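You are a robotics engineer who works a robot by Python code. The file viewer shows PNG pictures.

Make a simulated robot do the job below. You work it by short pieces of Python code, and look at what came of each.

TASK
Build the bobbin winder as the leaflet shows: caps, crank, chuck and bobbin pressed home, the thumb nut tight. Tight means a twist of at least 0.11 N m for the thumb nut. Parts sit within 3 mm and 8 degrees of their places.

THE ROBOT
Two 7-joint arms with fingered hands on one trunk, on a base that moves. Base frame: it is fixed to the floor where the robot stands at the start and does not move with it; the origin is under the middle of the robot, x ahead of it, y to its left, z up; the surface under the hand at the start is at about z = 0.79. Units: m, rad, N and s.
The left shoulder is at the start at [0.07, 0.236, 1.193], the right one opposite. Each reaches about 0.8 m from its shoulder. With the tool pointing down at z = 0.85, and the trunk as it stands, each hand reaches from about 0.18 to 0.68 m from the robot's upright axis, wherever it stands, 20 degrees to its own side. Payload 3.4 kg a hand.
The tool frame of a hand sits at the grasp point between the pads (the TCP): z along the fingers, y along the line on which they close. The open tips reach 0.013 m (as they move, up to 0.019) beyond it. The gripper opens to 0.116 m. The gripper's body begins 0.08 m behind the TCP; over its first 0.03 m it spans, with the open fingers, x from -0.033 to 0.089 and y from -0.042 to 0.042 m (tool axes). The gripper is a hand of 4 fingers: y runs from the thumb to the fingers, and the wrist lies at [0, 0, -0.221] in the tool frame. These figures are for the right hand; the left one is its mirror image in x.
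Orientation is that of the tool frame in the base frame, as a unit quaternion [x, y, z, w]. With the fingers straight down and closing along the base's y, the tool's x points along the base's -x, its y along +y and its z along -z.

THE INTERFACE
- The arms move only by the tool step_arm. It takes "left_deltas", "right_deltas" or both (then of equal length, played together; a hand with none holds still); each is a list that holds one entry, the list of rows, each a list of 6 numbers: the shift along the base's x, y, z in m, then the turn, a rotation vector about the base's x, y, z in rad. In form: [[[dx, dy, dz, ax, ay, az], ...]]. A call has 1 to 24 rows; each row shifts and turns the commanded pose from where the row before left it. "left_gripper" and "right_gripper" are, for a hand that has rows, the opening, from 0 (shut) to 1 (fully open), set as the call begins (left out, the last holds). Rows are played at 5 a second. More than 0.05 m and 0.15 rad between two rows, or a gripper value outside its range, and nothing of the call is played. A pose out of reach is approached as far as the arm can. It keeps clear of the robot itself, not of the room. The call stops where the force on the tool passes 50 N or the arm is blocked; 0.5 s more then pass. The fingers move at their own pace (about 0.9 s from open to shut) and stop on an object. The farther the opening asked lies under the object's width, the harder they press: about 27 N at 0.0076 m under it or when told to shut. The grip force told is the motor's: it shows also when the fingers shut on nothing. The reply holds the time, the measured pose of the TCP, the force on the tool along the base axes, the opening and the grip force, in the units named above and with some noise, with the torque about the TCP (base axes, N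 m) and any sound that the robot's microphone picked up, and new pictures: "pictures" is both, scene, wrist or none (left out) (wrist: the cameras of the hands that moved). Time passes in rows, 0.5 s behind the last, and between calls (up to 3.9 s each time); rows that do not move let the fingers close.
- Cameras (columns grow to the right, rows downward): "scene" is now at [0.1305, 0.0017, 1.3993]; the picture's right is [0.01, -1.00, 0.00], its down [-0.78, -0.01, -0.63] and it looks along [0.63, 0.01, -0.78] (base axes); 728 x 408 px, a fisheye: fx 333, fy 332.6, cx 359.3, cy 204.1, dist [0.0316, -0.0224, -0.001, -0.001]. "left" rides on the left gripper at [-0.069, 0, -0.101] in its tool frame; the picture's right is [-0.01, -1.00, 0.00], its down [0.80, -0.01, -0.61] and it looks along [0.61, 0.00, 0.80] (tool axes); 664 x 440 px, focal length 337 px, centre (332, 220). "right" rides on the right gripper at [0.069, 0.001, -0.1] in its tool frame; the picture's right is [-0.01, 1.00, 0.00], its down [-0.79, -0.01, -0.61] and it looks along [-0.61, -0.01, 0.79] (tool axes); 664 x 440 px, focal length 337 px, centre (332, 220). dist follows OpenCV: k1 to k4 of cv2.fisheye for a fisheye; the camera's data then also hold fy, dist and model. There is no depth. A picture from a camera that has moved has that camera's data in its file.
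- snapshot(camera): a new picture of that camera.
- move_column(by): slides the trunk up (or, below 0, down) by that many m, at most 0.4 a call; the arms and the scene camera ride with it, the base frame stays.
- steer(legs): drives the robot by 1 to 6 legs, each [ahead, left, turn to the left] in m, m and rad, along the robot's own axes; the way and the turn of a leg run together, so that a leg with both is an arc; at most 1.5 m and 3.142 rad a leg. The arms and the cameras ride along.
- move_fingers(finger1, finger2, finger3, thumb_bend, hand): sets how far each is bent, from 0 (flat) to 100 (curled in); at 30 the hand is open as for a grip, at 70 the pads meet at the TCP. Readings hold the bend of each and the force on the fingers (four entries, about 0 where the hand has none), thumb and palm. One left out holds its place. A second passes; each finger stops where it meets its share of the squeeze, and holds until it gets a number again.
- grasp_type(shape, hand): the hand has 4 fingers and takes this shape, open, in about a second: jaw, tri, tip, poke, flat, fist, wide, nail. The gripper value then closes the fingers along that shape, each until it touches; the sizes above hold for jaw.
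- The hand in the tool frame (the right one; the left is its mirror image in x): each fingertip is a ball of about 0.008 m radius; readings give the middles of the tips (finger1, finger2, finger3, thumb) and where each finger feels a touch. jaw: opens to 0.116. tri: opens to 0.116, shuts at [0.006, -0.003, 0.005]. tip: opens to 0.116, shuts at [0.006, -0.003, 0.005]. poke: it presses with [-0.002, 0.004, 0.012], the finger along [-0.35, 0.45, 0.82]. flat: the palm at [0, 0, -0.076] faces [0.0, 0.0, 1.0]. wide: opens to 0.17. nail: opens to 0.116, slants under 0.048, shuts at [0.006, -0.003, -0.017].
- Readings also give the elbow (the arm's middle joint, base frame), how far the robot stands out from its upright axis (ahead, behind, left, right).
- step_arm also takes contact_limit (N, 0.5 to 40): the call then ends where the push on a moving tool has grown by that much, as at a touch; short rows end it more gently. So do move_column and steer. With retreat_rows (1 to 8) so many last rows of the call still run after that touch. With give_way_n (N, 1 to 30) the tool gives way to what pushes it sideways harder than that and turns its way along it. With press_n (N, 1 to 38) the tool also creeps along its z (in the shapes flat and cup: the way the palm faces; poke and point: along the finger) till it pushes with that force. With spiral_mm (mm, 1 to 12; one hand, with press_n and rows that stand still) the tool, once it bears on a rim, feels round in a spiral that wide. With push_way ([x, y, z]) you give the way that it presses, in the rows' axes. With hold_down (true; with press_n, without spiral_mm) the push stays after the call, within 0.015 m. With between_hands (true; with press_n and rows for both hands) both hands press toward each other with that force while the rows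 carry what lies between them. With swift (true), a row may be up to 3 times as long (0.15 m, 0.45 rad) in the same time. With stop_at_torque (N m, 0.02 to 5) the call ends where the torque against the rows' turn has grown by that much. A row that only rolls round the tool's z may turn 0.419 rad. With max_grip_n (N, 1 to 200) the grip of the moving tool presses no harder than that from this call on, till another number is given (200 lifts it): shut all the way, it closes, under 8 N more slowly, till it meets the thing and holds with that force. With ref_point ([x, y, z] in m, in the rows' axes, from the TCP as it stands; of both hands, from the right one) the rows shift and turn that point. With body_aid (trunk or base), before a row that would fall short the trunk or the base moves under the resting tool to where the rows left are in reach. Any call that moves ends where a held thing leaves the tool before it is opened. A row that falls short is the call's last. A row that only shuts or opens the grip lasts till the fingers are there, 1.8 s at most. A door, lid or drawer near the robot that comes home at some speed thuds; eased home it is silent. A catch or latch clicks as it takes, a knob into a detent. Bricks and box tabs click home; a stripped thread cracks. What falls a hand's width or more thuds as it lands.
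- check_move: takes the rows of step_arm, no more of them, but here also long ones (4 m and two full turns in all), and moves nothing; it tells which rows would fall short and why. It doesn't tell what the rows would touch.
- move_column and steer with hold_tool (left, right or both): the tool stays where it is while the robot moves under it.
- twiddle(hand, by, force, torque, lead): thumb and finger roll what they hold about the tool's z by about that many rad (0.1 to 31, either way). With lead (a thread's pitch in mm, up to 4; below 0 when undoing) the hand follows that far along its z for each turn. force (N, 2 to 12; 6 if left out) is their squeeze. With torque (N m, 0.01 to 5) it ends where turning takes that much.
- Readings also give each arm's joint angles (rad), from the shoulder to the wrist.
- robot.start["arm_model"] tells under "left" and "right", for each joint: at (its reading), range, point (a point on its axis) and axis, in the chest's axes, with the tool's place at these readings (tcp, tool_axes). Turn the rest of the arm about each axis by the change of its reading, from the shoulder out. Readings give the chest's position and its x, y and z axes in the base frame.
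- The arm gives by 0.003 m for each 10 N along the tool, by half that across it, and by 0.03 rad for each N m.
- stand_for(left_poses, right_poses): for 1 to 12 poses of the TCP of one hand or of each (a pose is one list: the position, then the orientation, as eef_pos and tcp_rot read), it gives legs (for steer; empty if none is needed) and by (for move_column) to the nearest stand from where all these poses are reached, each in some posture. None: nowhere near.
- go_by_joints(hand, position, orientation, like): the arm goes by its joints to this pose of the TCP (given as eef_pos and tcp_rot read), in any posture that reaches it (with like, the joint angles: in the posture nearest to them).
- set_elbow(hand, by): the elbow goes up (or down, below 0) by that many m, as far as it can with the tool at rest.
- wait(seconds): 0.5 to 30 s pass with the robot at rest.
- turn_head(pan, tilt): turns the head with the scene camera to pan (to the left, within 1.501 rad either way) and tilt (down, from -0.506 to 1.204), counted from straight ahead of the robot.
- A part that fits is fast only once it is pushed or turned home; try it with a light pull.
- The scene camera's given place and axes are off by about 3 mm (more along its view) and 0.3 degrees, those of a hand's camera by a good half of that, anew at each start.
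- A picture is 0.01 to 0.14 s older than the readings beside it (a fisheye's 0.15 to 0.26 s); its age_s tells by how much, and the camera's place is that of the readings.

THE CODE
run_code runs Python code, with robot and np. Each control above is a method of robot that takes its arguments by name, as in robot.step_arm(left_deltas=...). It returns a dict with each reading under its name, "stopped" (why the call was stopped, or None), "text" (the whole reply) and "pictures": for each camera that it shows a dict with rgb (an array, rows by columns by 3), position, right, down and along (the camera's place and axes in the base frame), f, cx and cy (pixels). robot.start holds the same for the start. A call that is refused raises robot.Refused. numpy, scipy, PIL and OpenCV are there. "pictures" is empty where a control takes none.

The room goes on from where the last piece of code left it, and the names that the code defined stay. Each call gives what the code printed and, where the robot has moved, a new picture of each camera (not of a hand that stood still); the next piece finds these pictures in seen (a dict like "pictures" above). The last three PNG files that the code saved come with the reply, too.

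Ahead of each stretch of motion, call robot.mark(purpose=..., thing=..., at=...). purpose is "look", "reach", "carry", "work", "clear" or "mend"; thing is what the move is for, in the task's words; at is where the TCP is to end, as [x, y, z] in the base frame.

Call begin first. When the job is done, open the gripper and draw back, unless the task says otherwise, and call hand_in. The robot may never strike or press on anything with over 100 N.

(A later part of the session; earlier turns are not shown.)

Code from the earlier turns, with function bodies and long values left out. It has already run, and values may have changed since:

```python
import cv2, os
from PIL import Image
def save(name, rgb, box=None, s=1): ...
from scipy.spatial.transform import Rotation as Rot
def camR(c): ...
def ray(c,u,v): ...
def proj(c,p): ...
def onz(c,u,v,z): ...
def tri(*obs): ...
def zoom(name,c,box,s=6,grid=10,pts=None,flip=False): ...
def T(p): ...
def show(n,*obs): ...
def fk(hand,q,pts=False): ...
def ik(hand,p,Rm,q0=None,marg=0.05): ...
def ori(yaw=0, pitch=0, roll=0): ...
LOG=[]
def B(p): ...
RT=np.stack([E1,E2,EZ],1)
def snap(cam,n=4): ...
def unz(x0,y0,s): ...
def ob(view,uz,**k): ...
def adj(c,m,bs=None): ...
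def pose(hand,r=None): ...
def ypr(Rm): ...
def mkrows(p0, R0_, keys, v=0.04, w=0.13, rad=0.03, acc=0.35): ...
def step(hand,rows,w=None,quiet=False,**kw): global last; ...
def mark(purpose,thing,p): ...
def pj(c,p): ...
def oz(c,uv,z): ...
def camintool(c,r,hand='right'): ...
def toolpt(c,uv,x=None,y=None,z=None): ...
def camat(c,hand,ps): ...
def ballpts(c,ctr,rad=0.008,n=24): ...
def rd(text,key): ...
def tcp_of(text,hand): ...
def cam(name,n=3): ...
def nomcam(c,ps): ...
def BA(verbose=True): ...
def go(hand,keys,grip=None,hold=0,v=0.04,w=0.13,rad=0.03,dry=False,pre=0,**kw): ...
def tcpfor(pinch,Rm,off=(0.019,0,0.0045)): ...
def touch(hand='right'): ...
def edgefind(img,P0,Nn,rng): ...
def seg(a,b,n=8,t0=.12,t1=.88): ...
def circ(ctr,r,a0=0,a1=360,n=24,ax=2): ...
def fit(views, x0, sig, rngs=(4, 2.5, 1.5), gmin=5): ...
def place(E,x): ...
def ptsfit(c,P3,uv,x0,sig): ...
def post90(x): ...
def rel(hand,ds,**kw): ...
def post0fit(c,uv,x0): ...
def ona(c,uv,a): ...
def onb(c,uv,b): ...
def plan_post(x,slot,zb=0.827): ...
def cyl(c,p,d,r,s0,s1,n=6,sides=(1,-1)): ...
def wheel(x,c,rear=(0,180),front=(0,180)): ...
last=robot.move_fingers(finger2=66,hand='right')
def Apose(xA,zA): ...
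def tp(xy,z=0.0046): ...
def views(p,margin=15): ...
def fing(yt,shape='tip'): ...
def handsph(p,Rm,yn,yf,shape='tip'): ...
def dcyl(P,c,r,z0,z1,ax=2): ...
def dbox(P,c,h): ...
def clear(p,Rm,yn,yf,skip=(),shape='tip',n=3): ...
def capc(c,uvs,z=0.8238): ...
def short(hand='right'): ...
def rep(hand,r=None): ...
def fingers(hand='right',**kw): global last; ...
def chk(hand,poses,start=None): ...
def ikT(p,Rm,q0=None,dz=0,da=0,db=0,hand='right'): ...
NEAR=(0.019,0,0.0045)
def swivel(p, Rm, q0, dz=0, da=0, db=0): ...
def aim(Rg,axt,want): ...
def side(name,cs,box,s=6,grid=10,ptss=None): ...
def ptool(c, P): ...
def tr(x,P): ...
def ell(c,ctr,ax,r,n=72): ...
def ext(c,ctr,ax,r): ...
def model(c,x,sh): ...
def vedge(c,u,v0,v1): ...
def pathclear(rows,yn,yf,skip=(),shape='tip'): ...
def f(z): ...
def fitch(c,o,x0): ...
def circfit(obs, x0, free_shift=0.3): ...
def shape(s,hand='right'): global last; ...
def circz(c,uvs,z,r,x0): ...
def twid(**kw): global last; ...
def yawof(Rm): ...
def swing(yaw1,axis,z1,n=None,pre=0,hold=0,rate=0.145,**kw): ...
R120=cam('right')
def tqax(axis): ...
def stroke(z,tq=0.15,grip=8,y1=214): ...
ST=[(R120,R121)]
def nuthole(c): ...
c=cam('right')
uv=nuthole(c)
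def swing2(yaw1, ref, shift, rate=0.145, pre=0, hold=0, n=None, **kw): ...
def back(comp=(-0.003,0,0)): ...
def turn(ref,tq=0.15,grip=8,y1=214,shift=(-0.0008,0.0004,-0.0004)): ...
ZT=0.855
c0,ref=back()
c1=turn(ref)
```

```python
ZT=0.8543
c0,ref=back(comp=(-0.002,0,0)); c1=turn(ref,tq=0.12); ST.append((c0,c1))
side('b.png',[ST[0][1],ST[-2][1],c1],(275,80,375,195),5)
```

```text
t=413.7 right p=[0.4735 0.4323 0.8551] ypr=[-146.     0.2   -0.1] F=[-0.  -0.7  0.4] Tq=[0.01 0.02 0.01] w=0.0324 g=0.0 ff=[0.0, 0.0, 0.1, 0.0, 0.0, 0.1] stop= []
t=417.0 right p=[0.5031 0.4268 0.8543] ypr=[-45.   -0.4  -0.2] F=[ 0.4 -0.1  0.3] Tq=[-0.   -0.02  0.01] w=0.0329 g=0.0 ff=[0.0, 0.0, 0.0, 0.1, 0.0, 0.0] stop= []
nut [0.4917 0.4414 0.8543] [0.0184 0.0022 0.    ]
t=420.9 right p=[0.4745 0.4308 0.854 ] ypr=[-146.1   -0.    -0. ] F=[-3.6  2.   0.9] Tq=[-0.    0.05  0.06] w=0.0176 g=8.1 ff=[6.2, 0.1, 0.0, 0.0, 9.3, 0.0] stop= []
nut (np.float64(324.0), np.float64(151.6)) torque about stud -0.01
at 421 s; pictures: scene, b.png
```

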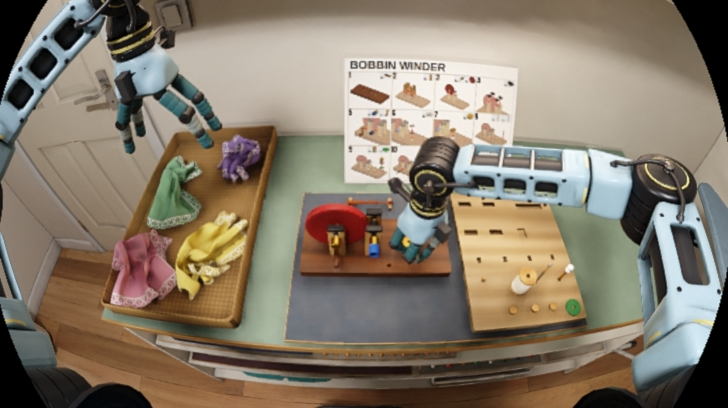

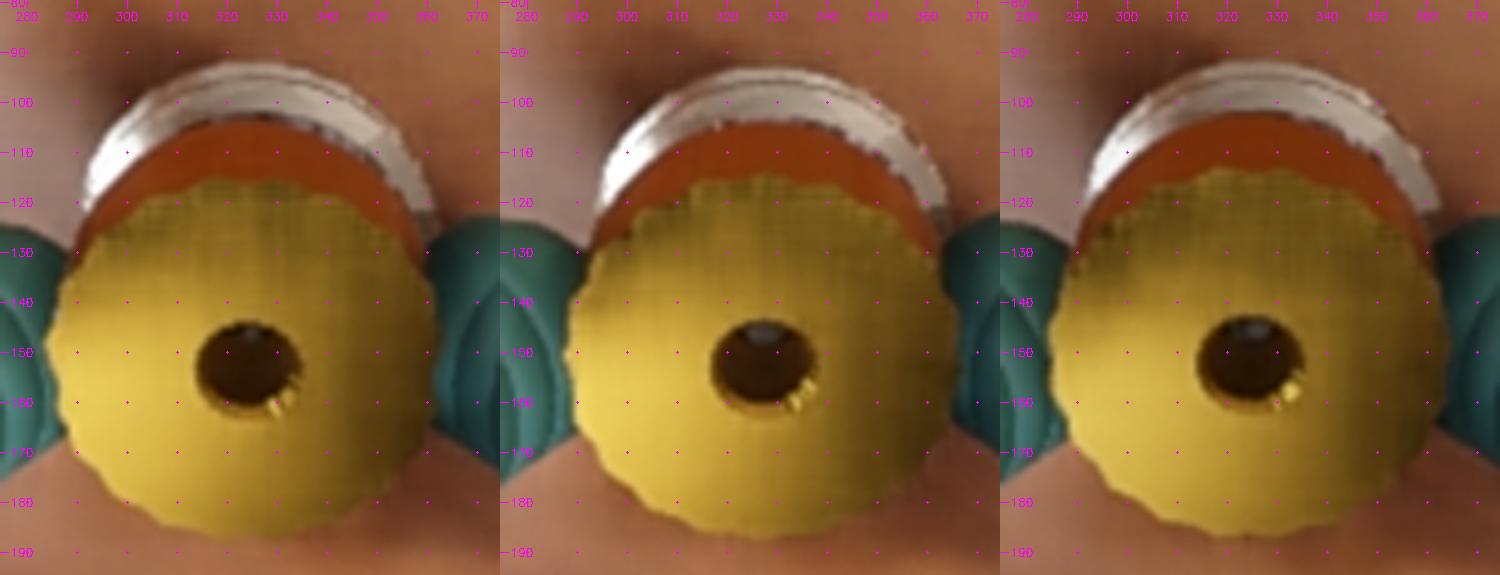

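```python
def prog(c):
    u,v=nuthole(c); u=int(round(u)); g=c['rgb'][70:135,u-5:u+6].astype(float).mean(1)
    b=g[:,2]/(g.sum(1)+1); d=np.diff(cv2.GaussianBlur(b[:,None],(0,0),0.5)[:,0])
    def pk(i): w=np.abs(d[i-1:i+2]); return 70.5+(w*np.arange(i-1,i+2)).sum()/w.sum()
    return round(pk(d.argmin())-pk(d.argmax()),2)
def run(nmax):
    global ZT
    for k in range(nmax):
        ZT-=0.0002
        c0,ref=back(comp=(-0.0012,-0.0003,0)); ref2=ref.copy()
        c1=turn(ref,tq=0.13); ST.append((c0,c1)); q=oz(c1,nuthole(c1),ZT)
        if last['stopped'] or tqax(q)>0.075: break
    print([prog(s[1]) for s in ST])
run(3)
side('b.png',[ST[0][1],ST[-2][1],ST[-1][1]],(275,80,375,195),5)
```

```text
t=422.3 right p=[0.4748 0.43   0.8539] ypr=[-146.1   -0.    -0. ] F=[-0.3  0.7 -0.6] Tq=[0.02 0.01 0.03] w=0.0336 g=0.1 ff=[0.0, 0.1, 0.0, 0.0, 0.1, 0.1] stop= []
t=425.4 right p=[0.5027 0.4268 0.8533] ypr=[-45.   -0.3  -0.2] F=[ 0.1 -0.1  0.5] Tq=[0.   0.   0.01] w=0.0335 g=0.1 ff=[0.0, 0.0, 0.0, 0.0, 0.0, 0.1] stop= []
nut [0.491  0.4403 0.8541] [ 0.0178  0.0012 -0.0008]
t=429.2 right p=[0.4743 0.4296 0.8525] ypr=[-145.9    0.3    0. ] F=[-2.9  1.7 -0.3] Tq=[-0.02  0.09  0.07] w=0.0182 g=7.8 ff=[6.1, 0.1, 0.1, 0.0, 8.4, 0.0] stop= []
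nut (np.float64(324.5), np.float64(152.6)) torque about stud 0.011
t=430.6 right p=[0.4742 0.4295 0.8527] ypr=[-145.7    0.3    0. ] F=[ 0.2 -0.1  0.5] Tq=[-0.01  0.01 -0.01] w=0.0326 g=0.0 ff=[0.1, 0.0, 0.0, 0.0, 0.0, 0.0] stop= []
t=433.7 right p=[0.5025 0.4261 0.8541] ypr=[-45.4  -0.4  -0.4] F=[-0.4 -0.1  0.2] Tq=[0.03 0.01 0.02] w=0.0323 g=0.0 ff=[0.1, 0.0, 0.0, 0.0, 0.0, 0.0] stop= []
nut [0.4911 0.4407 0.8539] [0.0183 0.0022 0.0002]
t=437.5 right p=[0.475  0.4312 0.8527] ypr=[-145.9   -0.4   -0.1] F=[-3.6 -0.4  0.4] Tq=[0.03 0.04 0.07] w=0.0178 g=8.3 ff=[6.0, 0.0, 0.0, 0.0, 8.2, 0.1] stop= []
nut (np.float64(323.5), np.float64(155.6)) torque about stud 0.037
t=438.5 right p=[0.4764 0.4308 0.8534] ypr=[-145.9   -0.2   -0.1] F=[-0.1 -0.2  0.8] Tq=[0.02 0.01 0.03] w=0.033 g=0.1 ff=[0.0, 0.0, 0.0, 0.1, 0.0, 0.1] stop= []
t=441.6 right p=[0.5015 0.4255 0.8514] ypr=[-45.1  -0.5   0.1] F=[0.4 0.3 0.3] Tq=[ 0.01  0.02 -0.02] w=0.0337 g=0.0 ff=[0.0, 0.0, 0.0, 0.0, 0.1, 0.0] stop= []
nut [0.4905 0.4401 0.8537] [ 0.0181  0.0025 -0.0022]
t=445.5 right p=[0.4741 0.4308 0.851 ] ypr=[-146.1   -0.2    0. ] F=[-2.7 -0.6  0.4] Tq=[-0.02  0.03  0.06] w=0.0167 g=6.4 ff=[4.5, 0.0, 0.0, 0.0, 5.6, 0.0] stop= []
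nut (np.float64(325.0), np.float64(154.6)) torque about stud 0.04
[np.float64(11.02), np.float64(11.43), np.float64(-41.32), np.float64(11.71), np.float64(10.8), np.float64(11.65), np.float64(12.05), np.float64(11.24)]
at 445 s; pictures: scene, b.png
```

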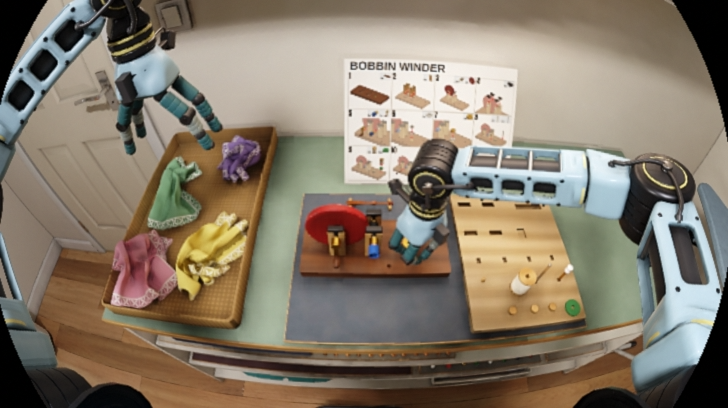

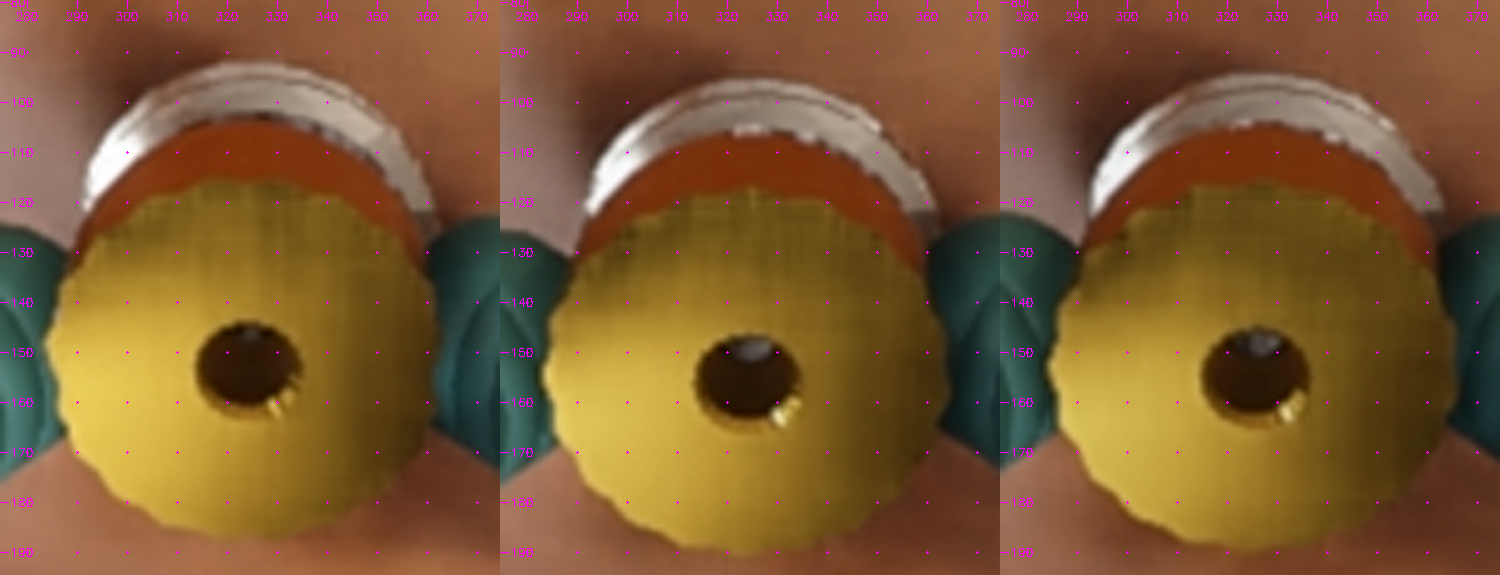

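```python
from scipy.ndimage import map_coordinates
def knurl(c,z):
    q=oz(c,nuthole(c),z); th=np.radians(np.arange(0,360,1.0)); rs=np.arange(0.0108,0.0140,0.00005)
    p,Rm=c['tcp']; xw=Rm[:,0]
    P=np.stack([q[0]+np.outer(np.cos(th),rs),q[1]+np.outer(np.sin(th),rs),np.full((360,len(rs)),z)],-1).reshape(-1,3)
    Pb=P@RT.T; d=Pb-np.array(c['position']); uv=np.stack([c['cx']+c['f']*(d@c['right'])/(d@c['along']),c['cy']+c['f']*(d@c['down'])/(d@c['along'])],1)
    im=c['rgb'].astype(float); g=(im[...,1]-im[...,2])/(im.sum(2)+1)
    v=map_coordinates(g,[uv[:,1],uv[:,0]],order=1).reshape(360,-1)
    inn=v[:,:6].mean(1,keepdims=True); out=v[:,-6:].mean(1,keepdims=True); r=np.clip((v-out)/(inn-out+1e-9),-0.2,1.2).sum(1)
    m=np.abs(np.cos(th)*xw[0]+np.sin(th)*xw[1])>0.45
    r=r-cv2.GaussianBlur(np.r_[r,r,r][:,None],(0,0),9)[360:720,0]
    return {n:(r[m]*np.exp(-1j*n*th[m])).mean() for n in (16,18,20,22,24)}
for i,(a_,b_) in enumerate(ST):
    k0,k1=knurl(a_,0.855),knurl(b_,0.855)
    n=max(k0,key=lambda n:abs(k0[n])); 
    print(i,n,[ (round(float(np.degrees(-np.angle(k[20]))/20%18),1),round(abs(k[20]),1)) for k in (k0,k1)],'hand turned',round(yawof(b_['tcp'][1])-yawof(a_['tcp'][1]),1))
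```

```text
0 18 [(8.3, np.float64(0.8)), (5.5, np.float64(1.2))] hand turned -101.4
1 20 [(6.6, np.float64(0.8)), (12.8, np.float64(0.6))] hand turned -100.8
2 20 [(12.5, np.float64(1.0)), (9.8, np.float64(0.4))] hand turned -100.1
3 20 [(5.7, np.float64(0.6)), (13.4, np.float64(0.7))] hand turned -101.1
4 20 [(13.3, np.float64(0.7)), (5.0, np.float64(1.1))] hand turned -101.1
5 16 [(5.3, np.float64(0.2)), (16.4, np.float64(1.1))] hand turned -100.9
6 20 [(15.3, np.float64(0.7)), (12.8, np.float64(1.0))] hand turned -100.5
7 20 [(10.4, np.float64(1.1)), (12.6, np.float64(1.1))] hand turned -100.9
at 445 s; pictures: none, as the robot has not moved
```

```python
ZT=0.8535
c0,ref=back(comp=(-0.0005,0,0.0008))
def grip_firm(ref,g=18,rows=7):
    p,Rm=pose('right'); e=Rm@np.array([ref[0]-0.019,ref[1]+0.0003,0])*0.6; e[2]=0
    if np.linalg.norm(e)<0.0006: e*=0
    rel('right',[e]+[[0,0,0]]*rows,w=0.0,max_grip_n=g); touch()
    c=cam('right',2); q=oz(c,nuthole(c),ZT); p,Rm=c['tcp']; print('torque',tqax(q)); return c,Rm.T@(q-p)
def twist(ref,ang,rate,tq,shift=(0,0,0)):
    p,Rm=pose('right'); n=int(np.ceil(abs(np.radians(ang))/rate)); o0=p+Rm@ref; rows=[]; P0,Ra=p,Rm
    for i in range(1,n+1):
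        f=i/n; Rk=Rot.from_euler('z',-ang*f,degrees=True).as_matrix()@Rm
        Pk=o0+np.array(shift)*f-Rk@ref; rows.append(np.r_[B(Pk-P0),B(Rot.from_matrix(Rk@Ra.T).as_rotvec())]); P0,Ra=Pk,Rk
    step('right',np.array(rows),stop_at_torque=tq); touch()
    c=cam('right',2); q=oz(c,nuthole(c),ZT); print('nut',nuthole(c),'torque about stud',tqax(q)); return c
cg,ref=grip_firm(ref)
c1=twist(ref,101,0.075,0.15,(-0.0008,0.0006,-0.0002)); ST.append((c0,c1))
side('b.png',[c0,cg,c1],(275,80,375,195),5)
```

```text
t=446.7 right p=[0.4746 0.4303 0.852 ] ypr=[-145.9   -0.2    0. ] F=[-0.3 -0.1  0.2] Tq=[-0.02  0.02  0.02] w=0.0335 g=0.0 ff=[0.0, 0.0, 0.0, 0.0, 0.0, 0.1] stop= []
t=449.8 right p=[0.503  0.4266 0.8521] ypr=[-45.   -0.4   0.2] F=[0.2 0.1 0.2] Tq=[0.03 0.05 0.  ] w=0.0335 g=0.0 ff=[0.0, 0.1, 0.1, 0.0, 0.0, 0.0] stop= []
nut [0.4906 0.4403 0.8535] [ 0.0184  0.0009 -0.0013]
t=452.0 right p=[0.504  0.4274 0.8514] ypr=[-45.   -0.3   0.2] F=[-0.4 -0.5 -1. ] Tq=[-0.03 -0.05  0.01] w=0.0136 g=17.7 ff=[15.5, 0.0, 0.0, 0.0, 16.6, 0.0] stop= []
[[0.0195, 0.0175, 0.0042], [-0.0194, 0.0053, 0.0038], [-0.019, -0.0044, 0.0044], [0.0189, -0.0161, 0.0042]] ['right_touch: [[0.02, 0.0136, 0.0043], -, -, [0.0186, -0.0115, 0.0041]]']
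torque -0.002
t=457.4 right p=[0.4737 0.4321 0.8517] ypr=[-146.     0.2    0.1] F=[-3.1  0.2 -0.8] Tq=[-0.02  0.06  0.  ] w=0.0123 g=18.1 ff=[14.3, 0.1, 0.1, 0.0, 15.3, 0.0] stop= []
[[0.0195, 0.0175, 0.0042], [-0.0193, 0.0058, 0.0038], [-0.019, -0.0044, 0.0044], [0.0186, -0.0155, 0.0038]] ['right_touch: [[0.0186, 0.0117, 0.0044], -, -, [0.0171, -0.0096, 0.0034]]']
nut (np.float64(328.0), np.float64(156.6)) torque about stud -0.033
at 457 s; pictures: scene, right, b.png
```

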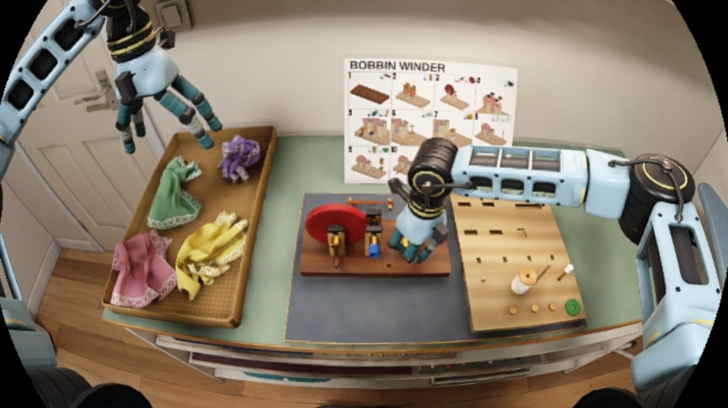

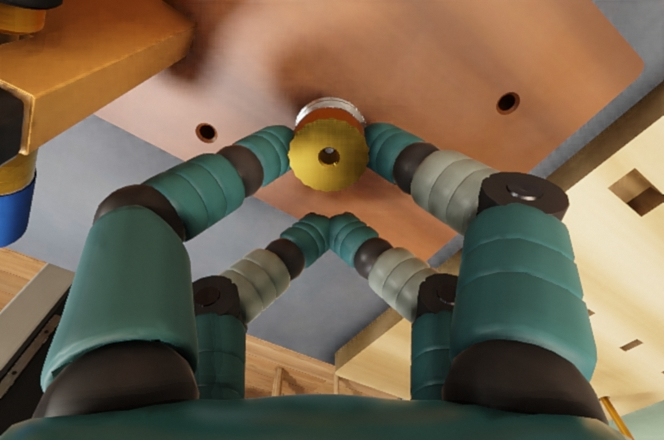

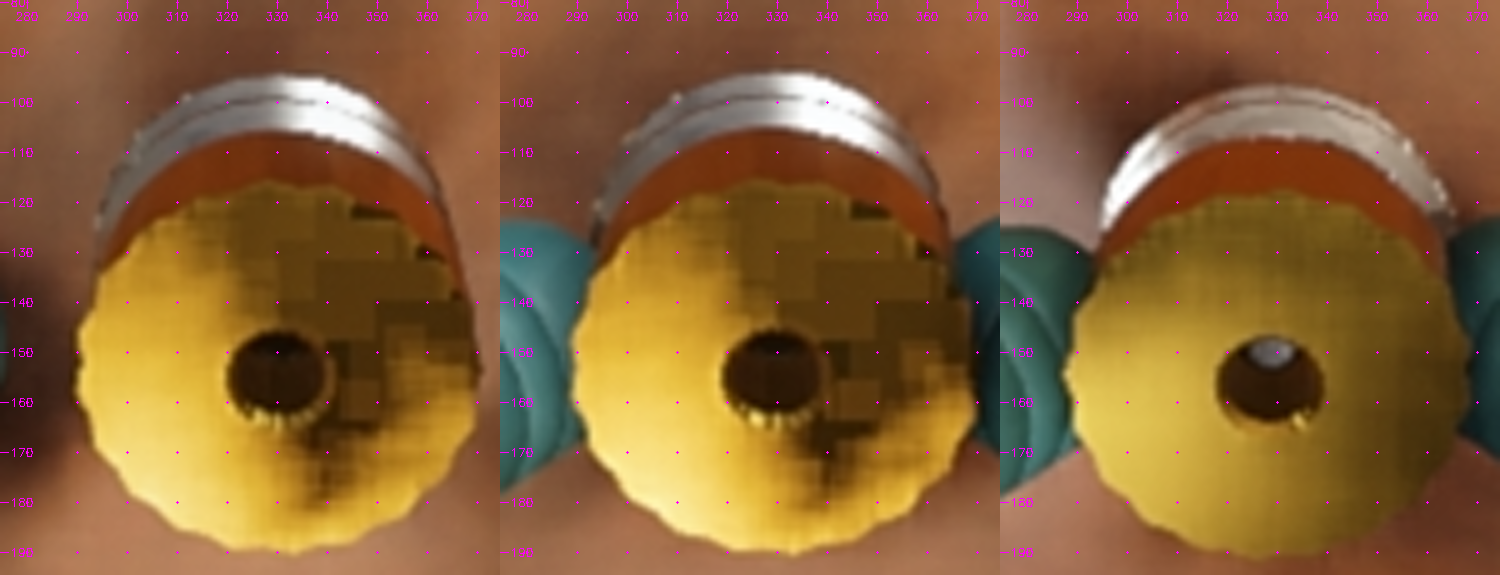

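```python
def run(nmax,g=9):
    global ZT
    for k in range(nmax):
        ZT-=0.0002
        c0,ref=back(comp=(-0.0005,0,0.0008))
        c1=turn(ref,tq=0.13,grip=g,shift=(-0.0012,0.0006,-0.0002)); ST.append((c0,c1)); q=oz(c1,nuthole(c1),ZT)
        if last['stopped'] or tqax(q)>0.065: break
run(3)
side('b.png',[ST[-3][1],ST[-2][1],ST[-1][1]],(275,80,375,195),5)
```

```text
t=458.6 right p=[0.474  0.4316 0.8526] ypr=[-146.     0.2    0.3] F=[-0.2  0.2  0. ] Tq=[-0.03 -0.    0.01] w=0.033 g=0.0 ff=[0.1, 0.1, 0.0, 0.0, 0.1, 0.1] stop= []
t=461.7 right p=[0.5041 0.4276 0.8523] ypr=[-44.8  -0.4  -0. ] F=[ 0.  -0.5  0.6] Tq=[-0.04 -0.03  0.01] w=0.033 g=0.0 ff=[0.1, 0.0, 0.0, 0.0, 0.0, 0.1] stop= []
nut [0.4911 0.4413 0.8533] [ 0.0189  0.0006 -0.0009]
t=466.3 right p=[0.4737 0.4311 0.8522] ypr=[-146.     0.2   -0. ] F=[-1.   1.   0.2] Tq=[-0.01 -0.    0.02] w=0.0188 g=4.2 ff=[3.4, 0.1, 0.0, 0.0, 4.5, 0.0] stop= []
nut (np.float64(325.0), np.float64(153.6)) torque about stud -0.006
t=467.4 right p=[0.4741 0.4306 0.8528] ypr=[-146.2    0.2   -0.1] F=[ 0.9 -0.7  0.5] Tq=[0.01 0.   0.01] w=0.0327 g=0.0 ff=[0.1, 0.0, 0.1, 0.0, 0.1, 0.0] stop= []
t=470.5 right p=[0.5039 0.4276 0.8525] ypr=[-44.7  -0.5  -0. ] F=[-0.  -0.8 -1. ] Tq=[-0.    0.01 -0.04] w=0.033 g=0.0 ff=[0.0, 0.0, 0.1, 0.0, 0.0, 0.1] stop= []
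nut [0.4915 0.4411 0.8531] [ 0.0183  0.0009 -0.0005]
t=474.5 right p=[0.4738 0.4296 0.8514] ypr=[-146.3   -0.2    0.1] F=[-2.2  0.3  0. ] Tq=[-0.01  0.04  0.06] w=0.0195 g=7.8 ff=[3.9, 0.0, 0.0, 0.0, 6.5, 0.0] stop= []
nut (np.float64(322.5), np.float64(150.6)) torque about stud 0.03
t=475.8 right p=[0.4754 0.4291 0.8517] ypr=[-146.1   -0.3    0.2] F=[ 0.2 -0.  -0.8] Tq=[-0.02 -0.01 -0.01] w=0.0327 g=0.0 ff=[0.0, 0.0, 0.0, 0.0, 0.0, 0.0] stop= []
t=479.0 right p=[0.5015 0.4286 0.8545] ypr=[-45.    0.1   0.1] F=[ 0.3 -0.1 -0.3] Tq=[ 0.    0.07 -0.01] w=0.033 g=0.0 ff=[0.0, 0.0, 0.0, 0.0, 0.0, 0.0] stop= []
nut [0.4906 0.4407 0.8529] [0.0162 0.0009 0.0016]
t=482.9 right p=[0.4738 0.4314 0.8543] ypr=[-146.2   -0.    -0.2] F=[0.7 1.1 0.6] Tq=[ 0.03 -0.01  0.02] w=0.0173 g=8.1 ff=[7.9, 0.1, 0.1, 0.0, 8.1, 0.0] stop= []
nut (np.float64(325.5), np.float64(149.6)) torque about stud 0.011
at 483 s; pictures: scene, right, b.png
```

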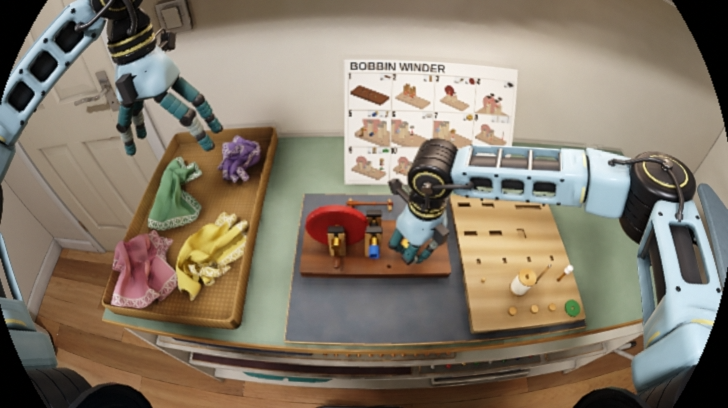

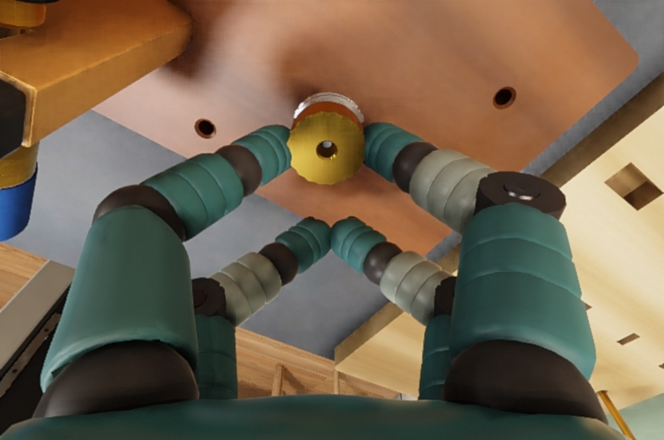

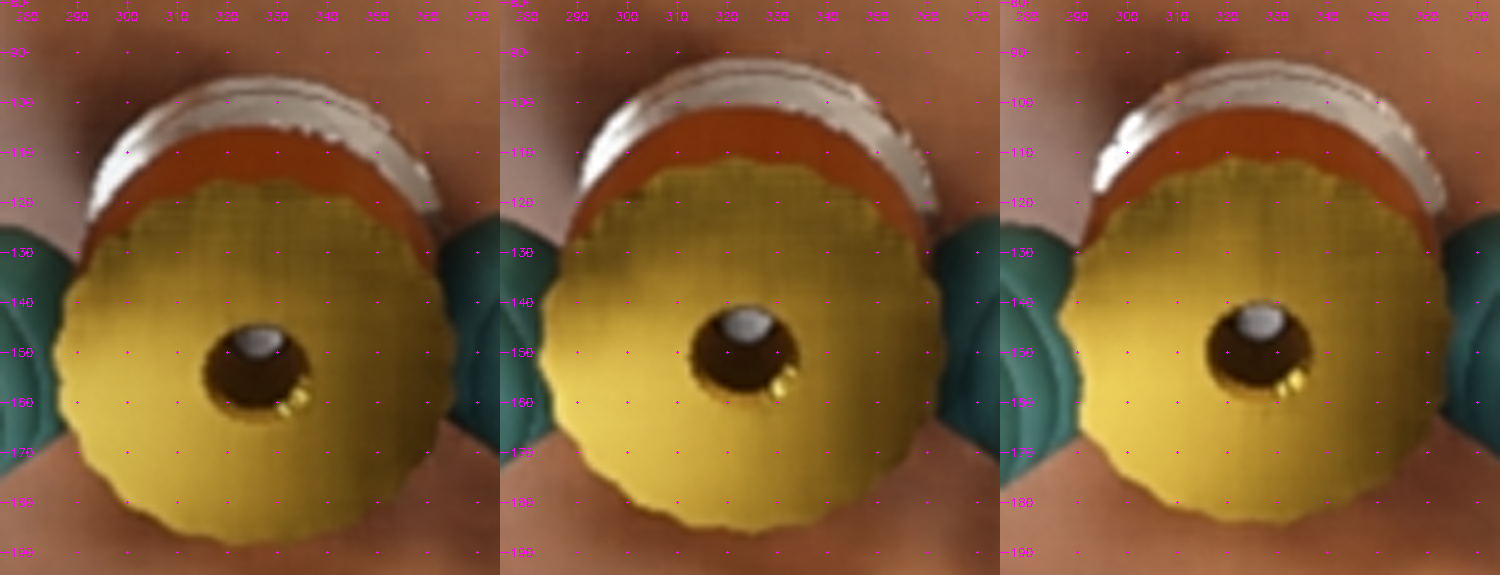

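```python
run(3,g=9)
side('b.png',[ST[-3][1],ST[-2][1],ST[-1][1]],(275,80,375,195),5); print(len(ST))
```

```text
t=483.9 right p=[0.4739 0.4297 0.8539] ypr=[-146.2   -0.    -0.2] F=[-0.1  0.6  0. ] Tq=[-0.05  0.01  0.01] w=0.0326 g=0.0 ff=[0.0, 0.0, 0.1, 0.1, 0.1, 0.1] stop= []
t=487.0 right p=[0.5048 0.4272 0.8538] ypr=[-44.6  -0.3   0.2] F=[-0.3 -0.2  0.2] Tq=[-0.01  0.02 -0.01] w=0.0333 g=0.1 ff=[0.1, 0.0, 0.0, 0.1, 0.0, 0.0] stop= []
nut [0.4918 0.4399 0.8527] [ 0.0182 -0.0001  0.0012]
t=491.8 right p=[0.4748 0.4306 0.8533] ypr=[-146.1    0.2    0.1] F=[-0.9  0.3  1.4] Tq=[ 0.03 -0.02  0.03] w=0.0176 g=8.2 ff=[8.9, 0.0, 0.0, 0.0, 9.3, 0.0] stop= []
nut (np.float64(324.5), np.float64(152.6)) torque about stud 0.017
t=493.1 right p=[0.4749 0.4305 0.8528] ypr=[-146.1    0.1    0.1] F=[0.6 0.1 0. ] Tq=[-0.01 -0.01  0.01] w=0.0326 g=0.1 ff=[0.1, 0.0, 0.0, 0.1, 0.0, 0.0] stop= []
t=496.3 right p=[0.5023 0.4274 0.8516] ypr=[-45.   -0.4  -0. ] F=[ 0.  -0.5 -0.3] Tq=[-0.    0.03 -0.02] w=0.0331 g=0.1 ff=[0.0, 0.1, 0.0, 0.0, 0.0, 0.1] stop= []
nut [0.4915 0.4413 0.8525] [ 0.0174  0.0022 -0.0008]
t=500.2 right p=[0.4746 0.4301 0.8512] ypr=[-146.    -0.1    0.1] F=[-2.1  0.1  1.3] Tq=[-0.01 -0.03  0.06] w=0.0181 g=8.9 ff=[8.5, 0.0, 0.0, 0.1, 10.2, 0.1] stop= []
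nut (np.float64(324.5), np.float64(152.6)) torque about stud 0.035
t=501.3 right p=[0.4753 0.4303 0.8515] ypr=[-146.    -0.2    0. ] F=[-0.1  0.8  0.6] Tq=[-0.02  0.    0.  ] w=0.0322 g=0.1 ff=[0.0, 0.0, 0.1, 0.1, 0.0, 0.1] stop= []
t=504.4 right p=[0.5039 0.427  0.8527] ypr=[-44.7  -0.5  -0.1] F=[ 0.5 -1.  -0.1] Tq=[-0.02 -0.01 -0.03] w=0.0322 g=0.1 ff=[0.1, 0.1, 0.0, 0.0, 0.0, 0.0] stop= []
nut [0.4914 0.4398 0.8523] [0.0179 0.0002 0.0005]
t=508.4 right p=[0.4741 0.4313 0.8526] ypr=[-146.4    0.1   -0.1] F=[-0.8  1.2  0.3] Tq=[-0.03 -0.    0.06] w=0.0177 g=5.6 ff=[4.2, 0.1, 0.1, 0.0, 4.6, 0.0] stop= []
nut (np.float64(325.5), np.float64(147.6)) torque about stud 0.031
15
at 508 s; pictures: scene, b.png
```

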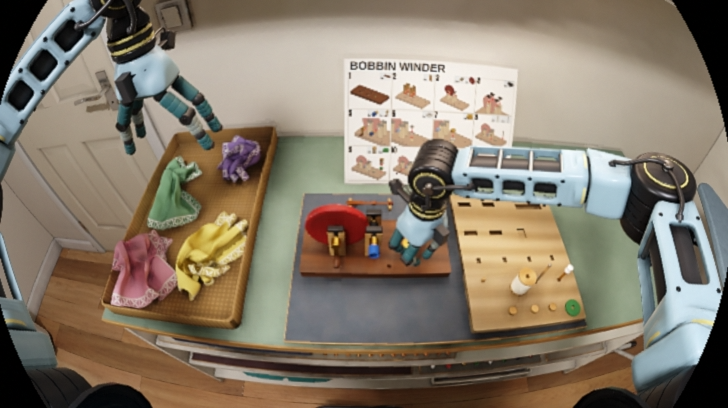

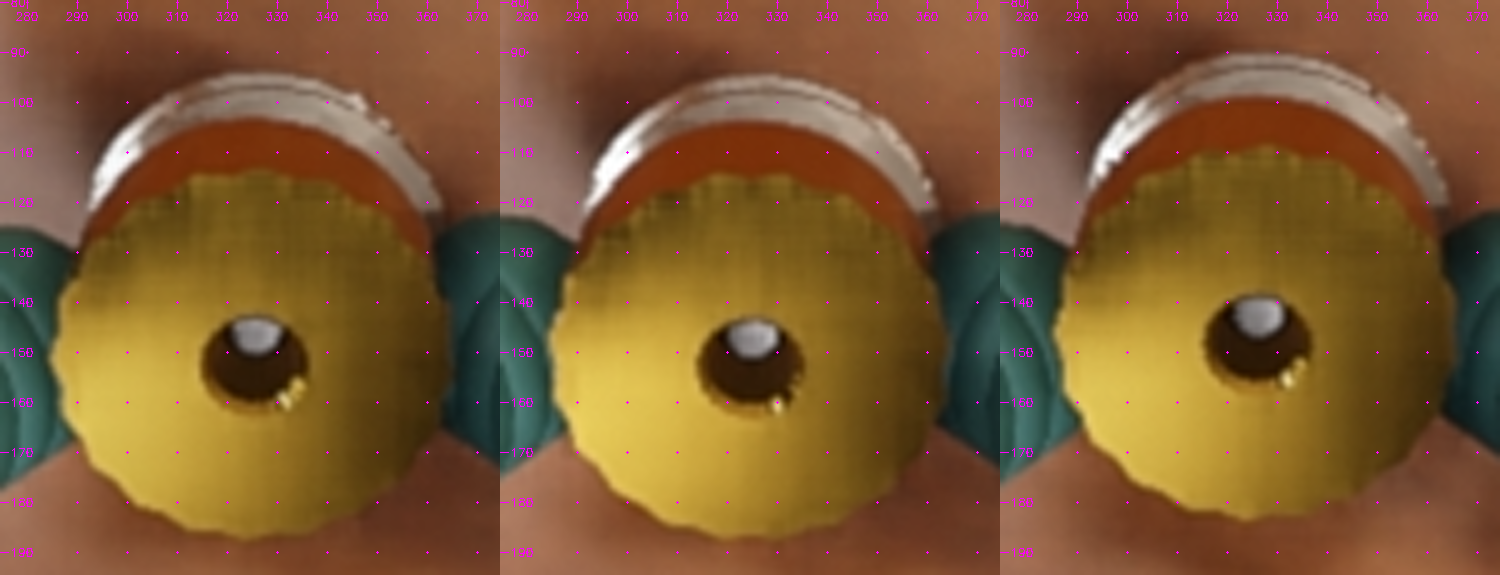

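```python
run(4,g=9)
side('b.png',[ST[-3][1],ST[-2][1],ST[-1][1]],(275,80,375,195),5); print(len(ST))
```

```text
t=509.4 right p=[0.4742 0.4312 0.8529] ypr=[-146.4    0.1   -0.1] F=[ 0.3  0.1 -0.2] Tq=[-0.01 -0.01 -0.02] w=0.0324 g=0.0 ff=[0.0, 0.1, 0.1, 0.0, 0.0, 0.0] stop= []
t=512.6 right p=[0.5019 0.4269 0.8513] ypr=[-44.6  -0.5   0.4] F=[0.4 0.3 0.1] Tq=[-0.    0.01 -0.01] w=0.0326 g=0.1 ff=[0.0, 0.0, 0.1, 0.0, 0.1, 0.0] stop= []
nut [0.4899 0.4414 0.8521] [ 0.0187  0.0019 -0.0006]
t=516.5 right p=[0.4786 0.4255 0.8521] ypr=[-126.7    0.5    0.4] F=[1.2 0.8 0.1] Tq=[ 0.01 -0.02  0.11] w=0.0179 g=9.2 ff=[9.3, 0.1, 0.0, 0.0, 8.6, 0.0] stop=stopped in row 16 (right hand): the torque grew by the amount asked; the commanded pose is []
nut (np.float64(325.0), np.float64(150.6)) torque about stud 0.119
16
at 516 s; pictures: scene, right, b.png
```

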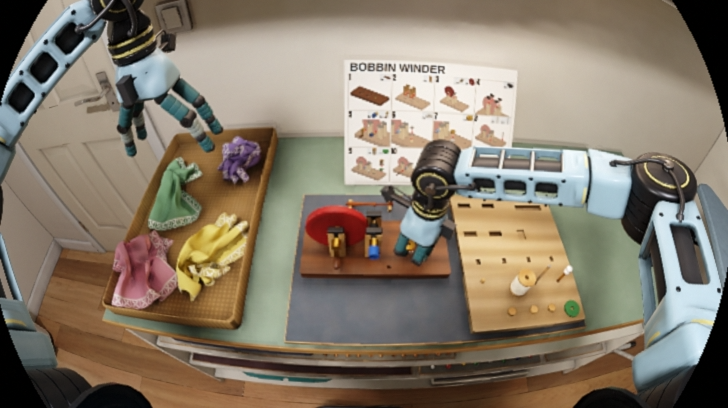

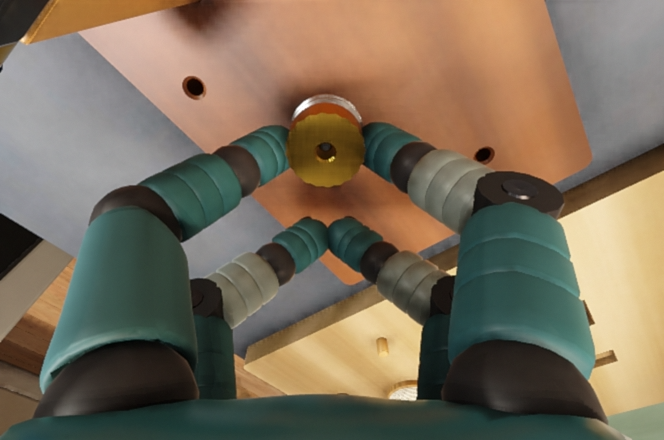

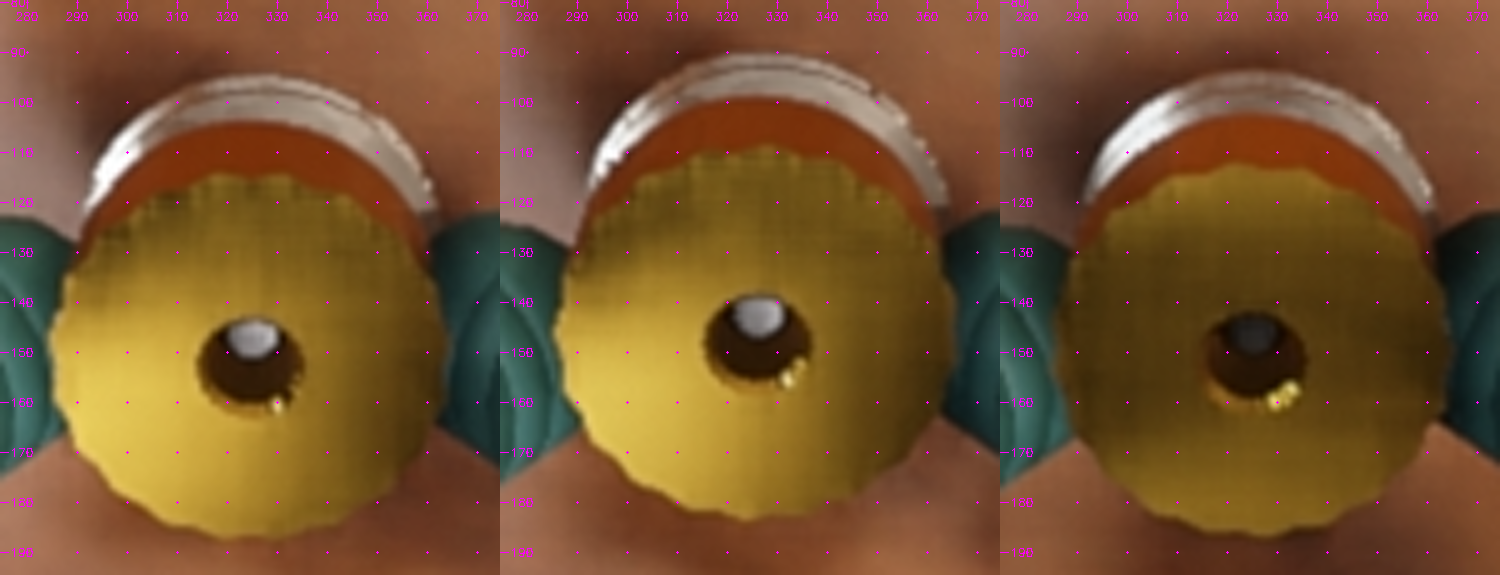

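```python
step('right',np.zeros((4,6)),0.0,max_grip_n=16); touch()
c=cam('right',2); q=oz(c,nuthole(c),ZT); p,Rm=c['tcp']; ref=Rm.T@(q-p); t0=tqax(q); print('torque',t0, 'knurl',round(float(np.degrees(-np.angle(knurl(c,ZT)[20]))/20%18),1))
c1=twist(ref,14,0.02,float(np.clip(0.18-t0,0.05,0.12)))
print('knurl',round(float(np.degrees(-np.angle(knurl(c1,ZT)[20]))/20%18),1))
side('b.png',[c,c1],(275,80,375,195),6)
```

```text
t=517.4 right p=[0.4786 0.4254 0.8521] ypr=[-126.6    0.3    0.2] F=[0.5 0.4 0.7] Tq=[0.02 0.01 0.13] w=0.0167 g=15.8 ff=[16.6, 0.0, 0.0, 0.0, 16.2, 0.0] stop= []
[[0.0186, 0.017, 0.0043], [-0.0194, 0.0051, 0.0017], [-0.019, -0.0067, 0.0004], [0.0194, -0.0169, 0.0037]] ['right_touch: [[0.0177, 0.0116, 0.0035], -, -, [0.019, -0.0117, 0.0045]]']
torque 0.133 knurl 1.9
t=520.2 right p=[0.4763 0.4266 0.8509] ypr=[-134.3    0.4    0.3] F=[-0.8 -1.4 -0.5] Tq=[0.01 0.04 0.12] w=0.0166 g=16.3 ff=[16.9, 0.0, 0.0, 0.1, 16.4, 0.0] stop=stopped in row 8 (right hand): the torque grew by the amount asked; the commanded pose is  []
[[0.0186, 0.017, 0.0043], [-0.0194, 0.0051, 0.0017], [-0.019, -0.0067, 0.0004], [0.0178, -0.0174, 0.004]] ['right_touch: [[0.0174, 0.0119, 0.0043], -, -, [0.0183, -0.012, 0.0037]]']
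nut (np.float64(325.0), np.float64(150.6)) torque about stud 0.128
knurl 13.7
at 520 s; pictures: scene, right, b.png
```

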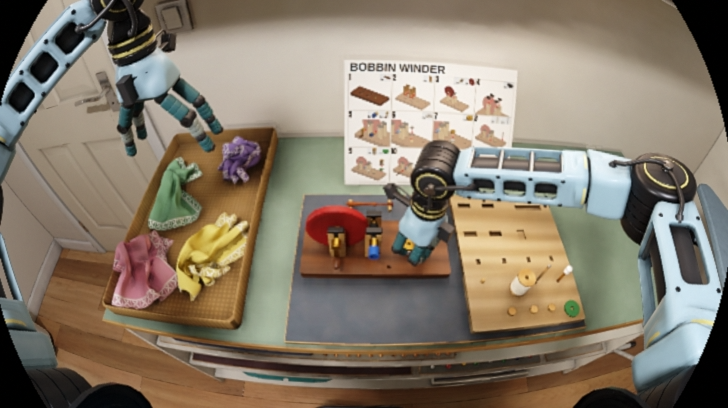

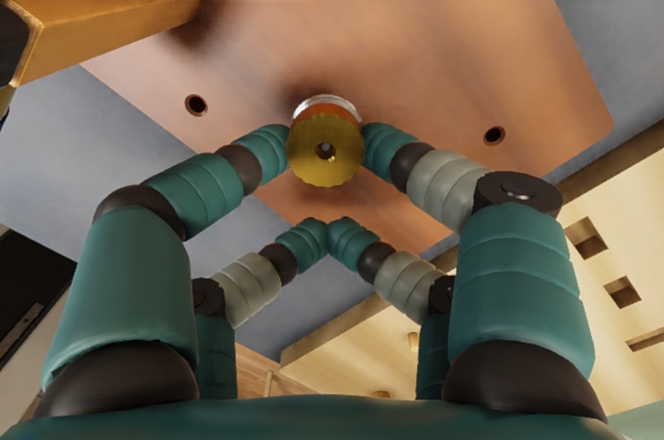

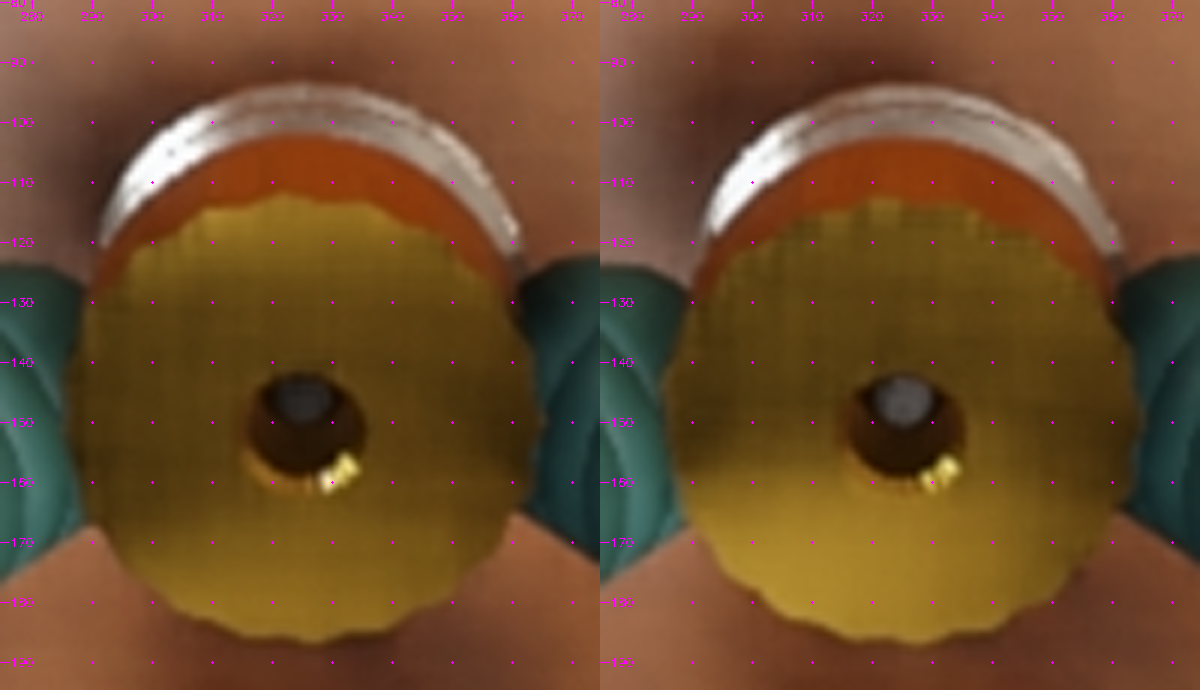

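```python
import inspect
for t in LOG[-4:]:
    print('\n'.join(l for l in t.split('\n') if l.startswith(('clock','stopped','right_ft','right_torque','right_eef','right_tcp','right_touch','right_finger','sound')) ))
    print('--')
print(LOG[-1])
c=cam('right',2); Image.fromarray(c['rgb']).save('a.png')
```

```text
clock: 512.6
right_eef_pos: [0.6288, 0.1969, 0.8513]
right_tcp_rot: [0.556, 0.831, 0.003, -0.005]
right_ft_force: [0.5, 0.1, 0.1]
right_torque: [0.0, 0.01, -0.01]
right_finger forces: [0.0, 0.0, 0.1, 0.0, 0.1, 0.0]
right_fingertips: [[0.0194, 0.0257, 0.0053], [-0.0182, 0.0236, 0.0051], [-0.0184, -0.0237, 0.005], [0.0176, -0.0243, 0.005]]
--
clock: 516.5
right_eef_pos: [0.6068, 0.2047, 0.8521]
right_tcp_rot: [0.965, 0.261, 0.005, 0.0]
right_ft_force: [1.4, 0.3, 0.1]
right_torque: [0.0, -0.02, 0.11]
right_finger forces: [9.3, 0.1, 0.0, 0.0, 8.6, 0.0]
right_fingertips: [[0.0194, 0.0175, 0.0045], [-0.0192, 0.0068, 0.0013], [-0.0189, -0.0076, 0.0015], [0.0181, -0.0168, 0.0043]]
right_touch: [[0.0179, 0.0118, 0.006], -, -, [0.0193, -0.0115, 0.0041]]
stopped in row 16 (right hand): the torque grew by the amount asked; the commanded pose is now the measured one
--
clock: 517.4
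right_eef_pos: [0.6068, 0.2046, 0.8521]
right_tcp_rot: [0.965, 0.262, 0.003, 0.0]
right_ft_force: [0.6, 0.2, 0.7]
right_torque: [0.02, 0.0, 0.13]
right_finger forces: [16.6, 0.0, 0.0, 0.0, 16.2, 0.0]
right_fingertips: [[0.0186, 0.017, 0.0043], [-0.0194, 0.0051, 0.0017], [-0.019, -0.0067, 0.0004], [0.0194, -0.0169, 0.0037]]
right_touch: [[0.0177, 0.0116, 0.0035], -, -, [0.019, -0.0117, 0.0045]]
--
clock: 520.2
right_eef_pos: [0.6051, 0.2066, 0.8509]
right_tcp_rot: [0.98, 0.197, 0.004, 0.0]
right_ft_force: [-1.3, -1.0, -0.5]
right_torque: [0.02, 0.03, 0.12]
right_finger forces: [16.9, 0.0, 0.0, 0.1, 16.4, 0.0]
right_fingertips: [[0.0186, 0.017, 0.0043], [-0.0194, 0.0051, 0.0017], [-0.019, -0.0067, 0.0004], [0.0178, -0.0174, 0.004]]
right_touch: [[0.0174, 0.0119, 0.0043], -, -, [0.0183, -0.012, 0.0037]]
stopped in row 8 (right hand): the torque grew by the amount asked; the commanded pose is now the measured one
--
clock: 520.2
left_eef_pos: [0.7563, 0.552, 1.1411]
left_tcp_rot: [0.204, 0.979, -0.001, -0.001]
left_ft_force: [0.2, -0.1, 0.0]
left_torque: [0.01, -0.01, 0.01]
left_gripper_width: 0.1158
left_gripper_force: 0.0
left_shape: jaw
left_bend: [30.0, 30.0, 30.0, 30.0]
left_finger forces: [0.0, 0.0, 0.0, 0.0, 0.0, 0.1]
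left_fingertips: [[-0.0182, 0.0653, 0.0051], [0.019, 0.0658, 0.0049], [0.0188, -0.0661, 0.0051], [-0.0191, -0.066, 0.0057]]
left_joint angles: [1.946, 0.998, -1.538, 1.719, -1.309, 1.881, -0.803]
left_elbow: [0.6181, 0.8086, 1.2624]
right_eef_pos: [0.6051, 0.2066, 0.8509]
right_tcp_rot: [0.98, 0.197, 0.004, 0.0]
right_ft_force: [-1.3, -1.0, -0.5]
right_torque: [0.02, 0.03, 0.12]
right_gripper_width: 0.0166
right_gripper_force: 16.3
right_shape: tip
right_bend: [64.0, 72.0, 72.0, 63.0]
right_finger forces: [16.9, 0.0, 0.0, 0.1, 16.4, 0.0]
right_fingertips: [[0.0186, 0.017, 0.0043], [-0.0194, 0.0051, 0.0017], [-0.019, -0.0067, 0.0004], [0.0178, -0.0174, 0.004]]
right_touch: [[0.0174, 0.0119, 0.0043], -, -, [0.0183, -0.012, 0.0037]]
right_joint angles: [1.522, 0.555, -1.892, 1.698, -1.667, 1.223, -1.21]
right_elbow: [0.3738, 0.0338, 1.1785]
right joints allow a turn about the tool's z of: [4.189, -1.745]
trunk travel left (down, up): [-0.706, 0.234]
robot x, y, heading: [0.2235, 0.487, -0.415]
stands out: [0.555, 0.263, 0.516, 0.427]
chest position: [0.2303, 0.4846, 1.1992]
chest axes: [[0.9165, -0.3999, -0.0031], [0.3999, 0.9166, -0.0003], [0.0029, -0.001, 1.0]]
head pan, tilt: [0.012, 0.89]
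stopped in row 8 (right hand): the torque grew by the amount asked; the commanded pose is now the measured one
at 520 s; pictures: a.png
```

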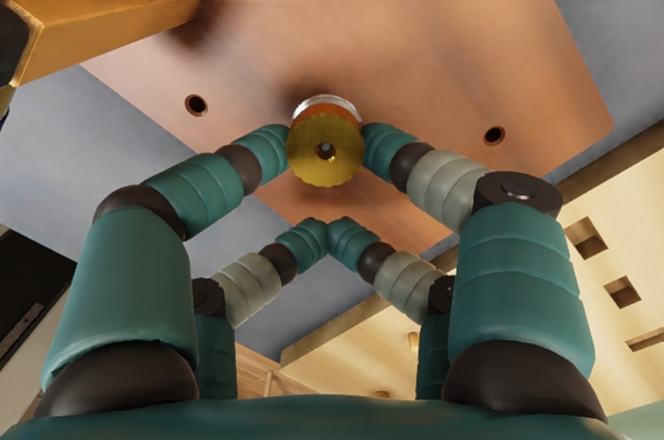

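```python
p,Rm=pose('right')
mark('work','thumb nut',p)
c0=cam('right',2)
c1=twist(ref,9,0.02,0.06)
side('a.png',[c0,c1],(270,80,380,200),5)
```

```text
t=523.1 right p=[0.4748 0.4306 0.8523] ypr=[-143.1    0.7    0.2] F=[ 0.4 -1.2  1.5] Tq=[0.   0.02 0.19] w=0.0165 g=15.9 ff=[17.7, 0.0, 0.0, 0.0, 17.2, 0.0] stop= []
[[0.0186, 0.017, 0.0043], [-0.0194, 0.0051, 0.0017], [-0.019, -0.0067, 0.0004], [0.0178, -0.0174, 0.004]] ['right_touch: [[0.0179, 0.0122, 0.0042], -, -, [0.0192, -0.012, 0.0038]]']
nut (np.float64(323.5), np.float64(153.6)) torque about stud 0.212
at 523 s; pictures: scene, right, a.png
```

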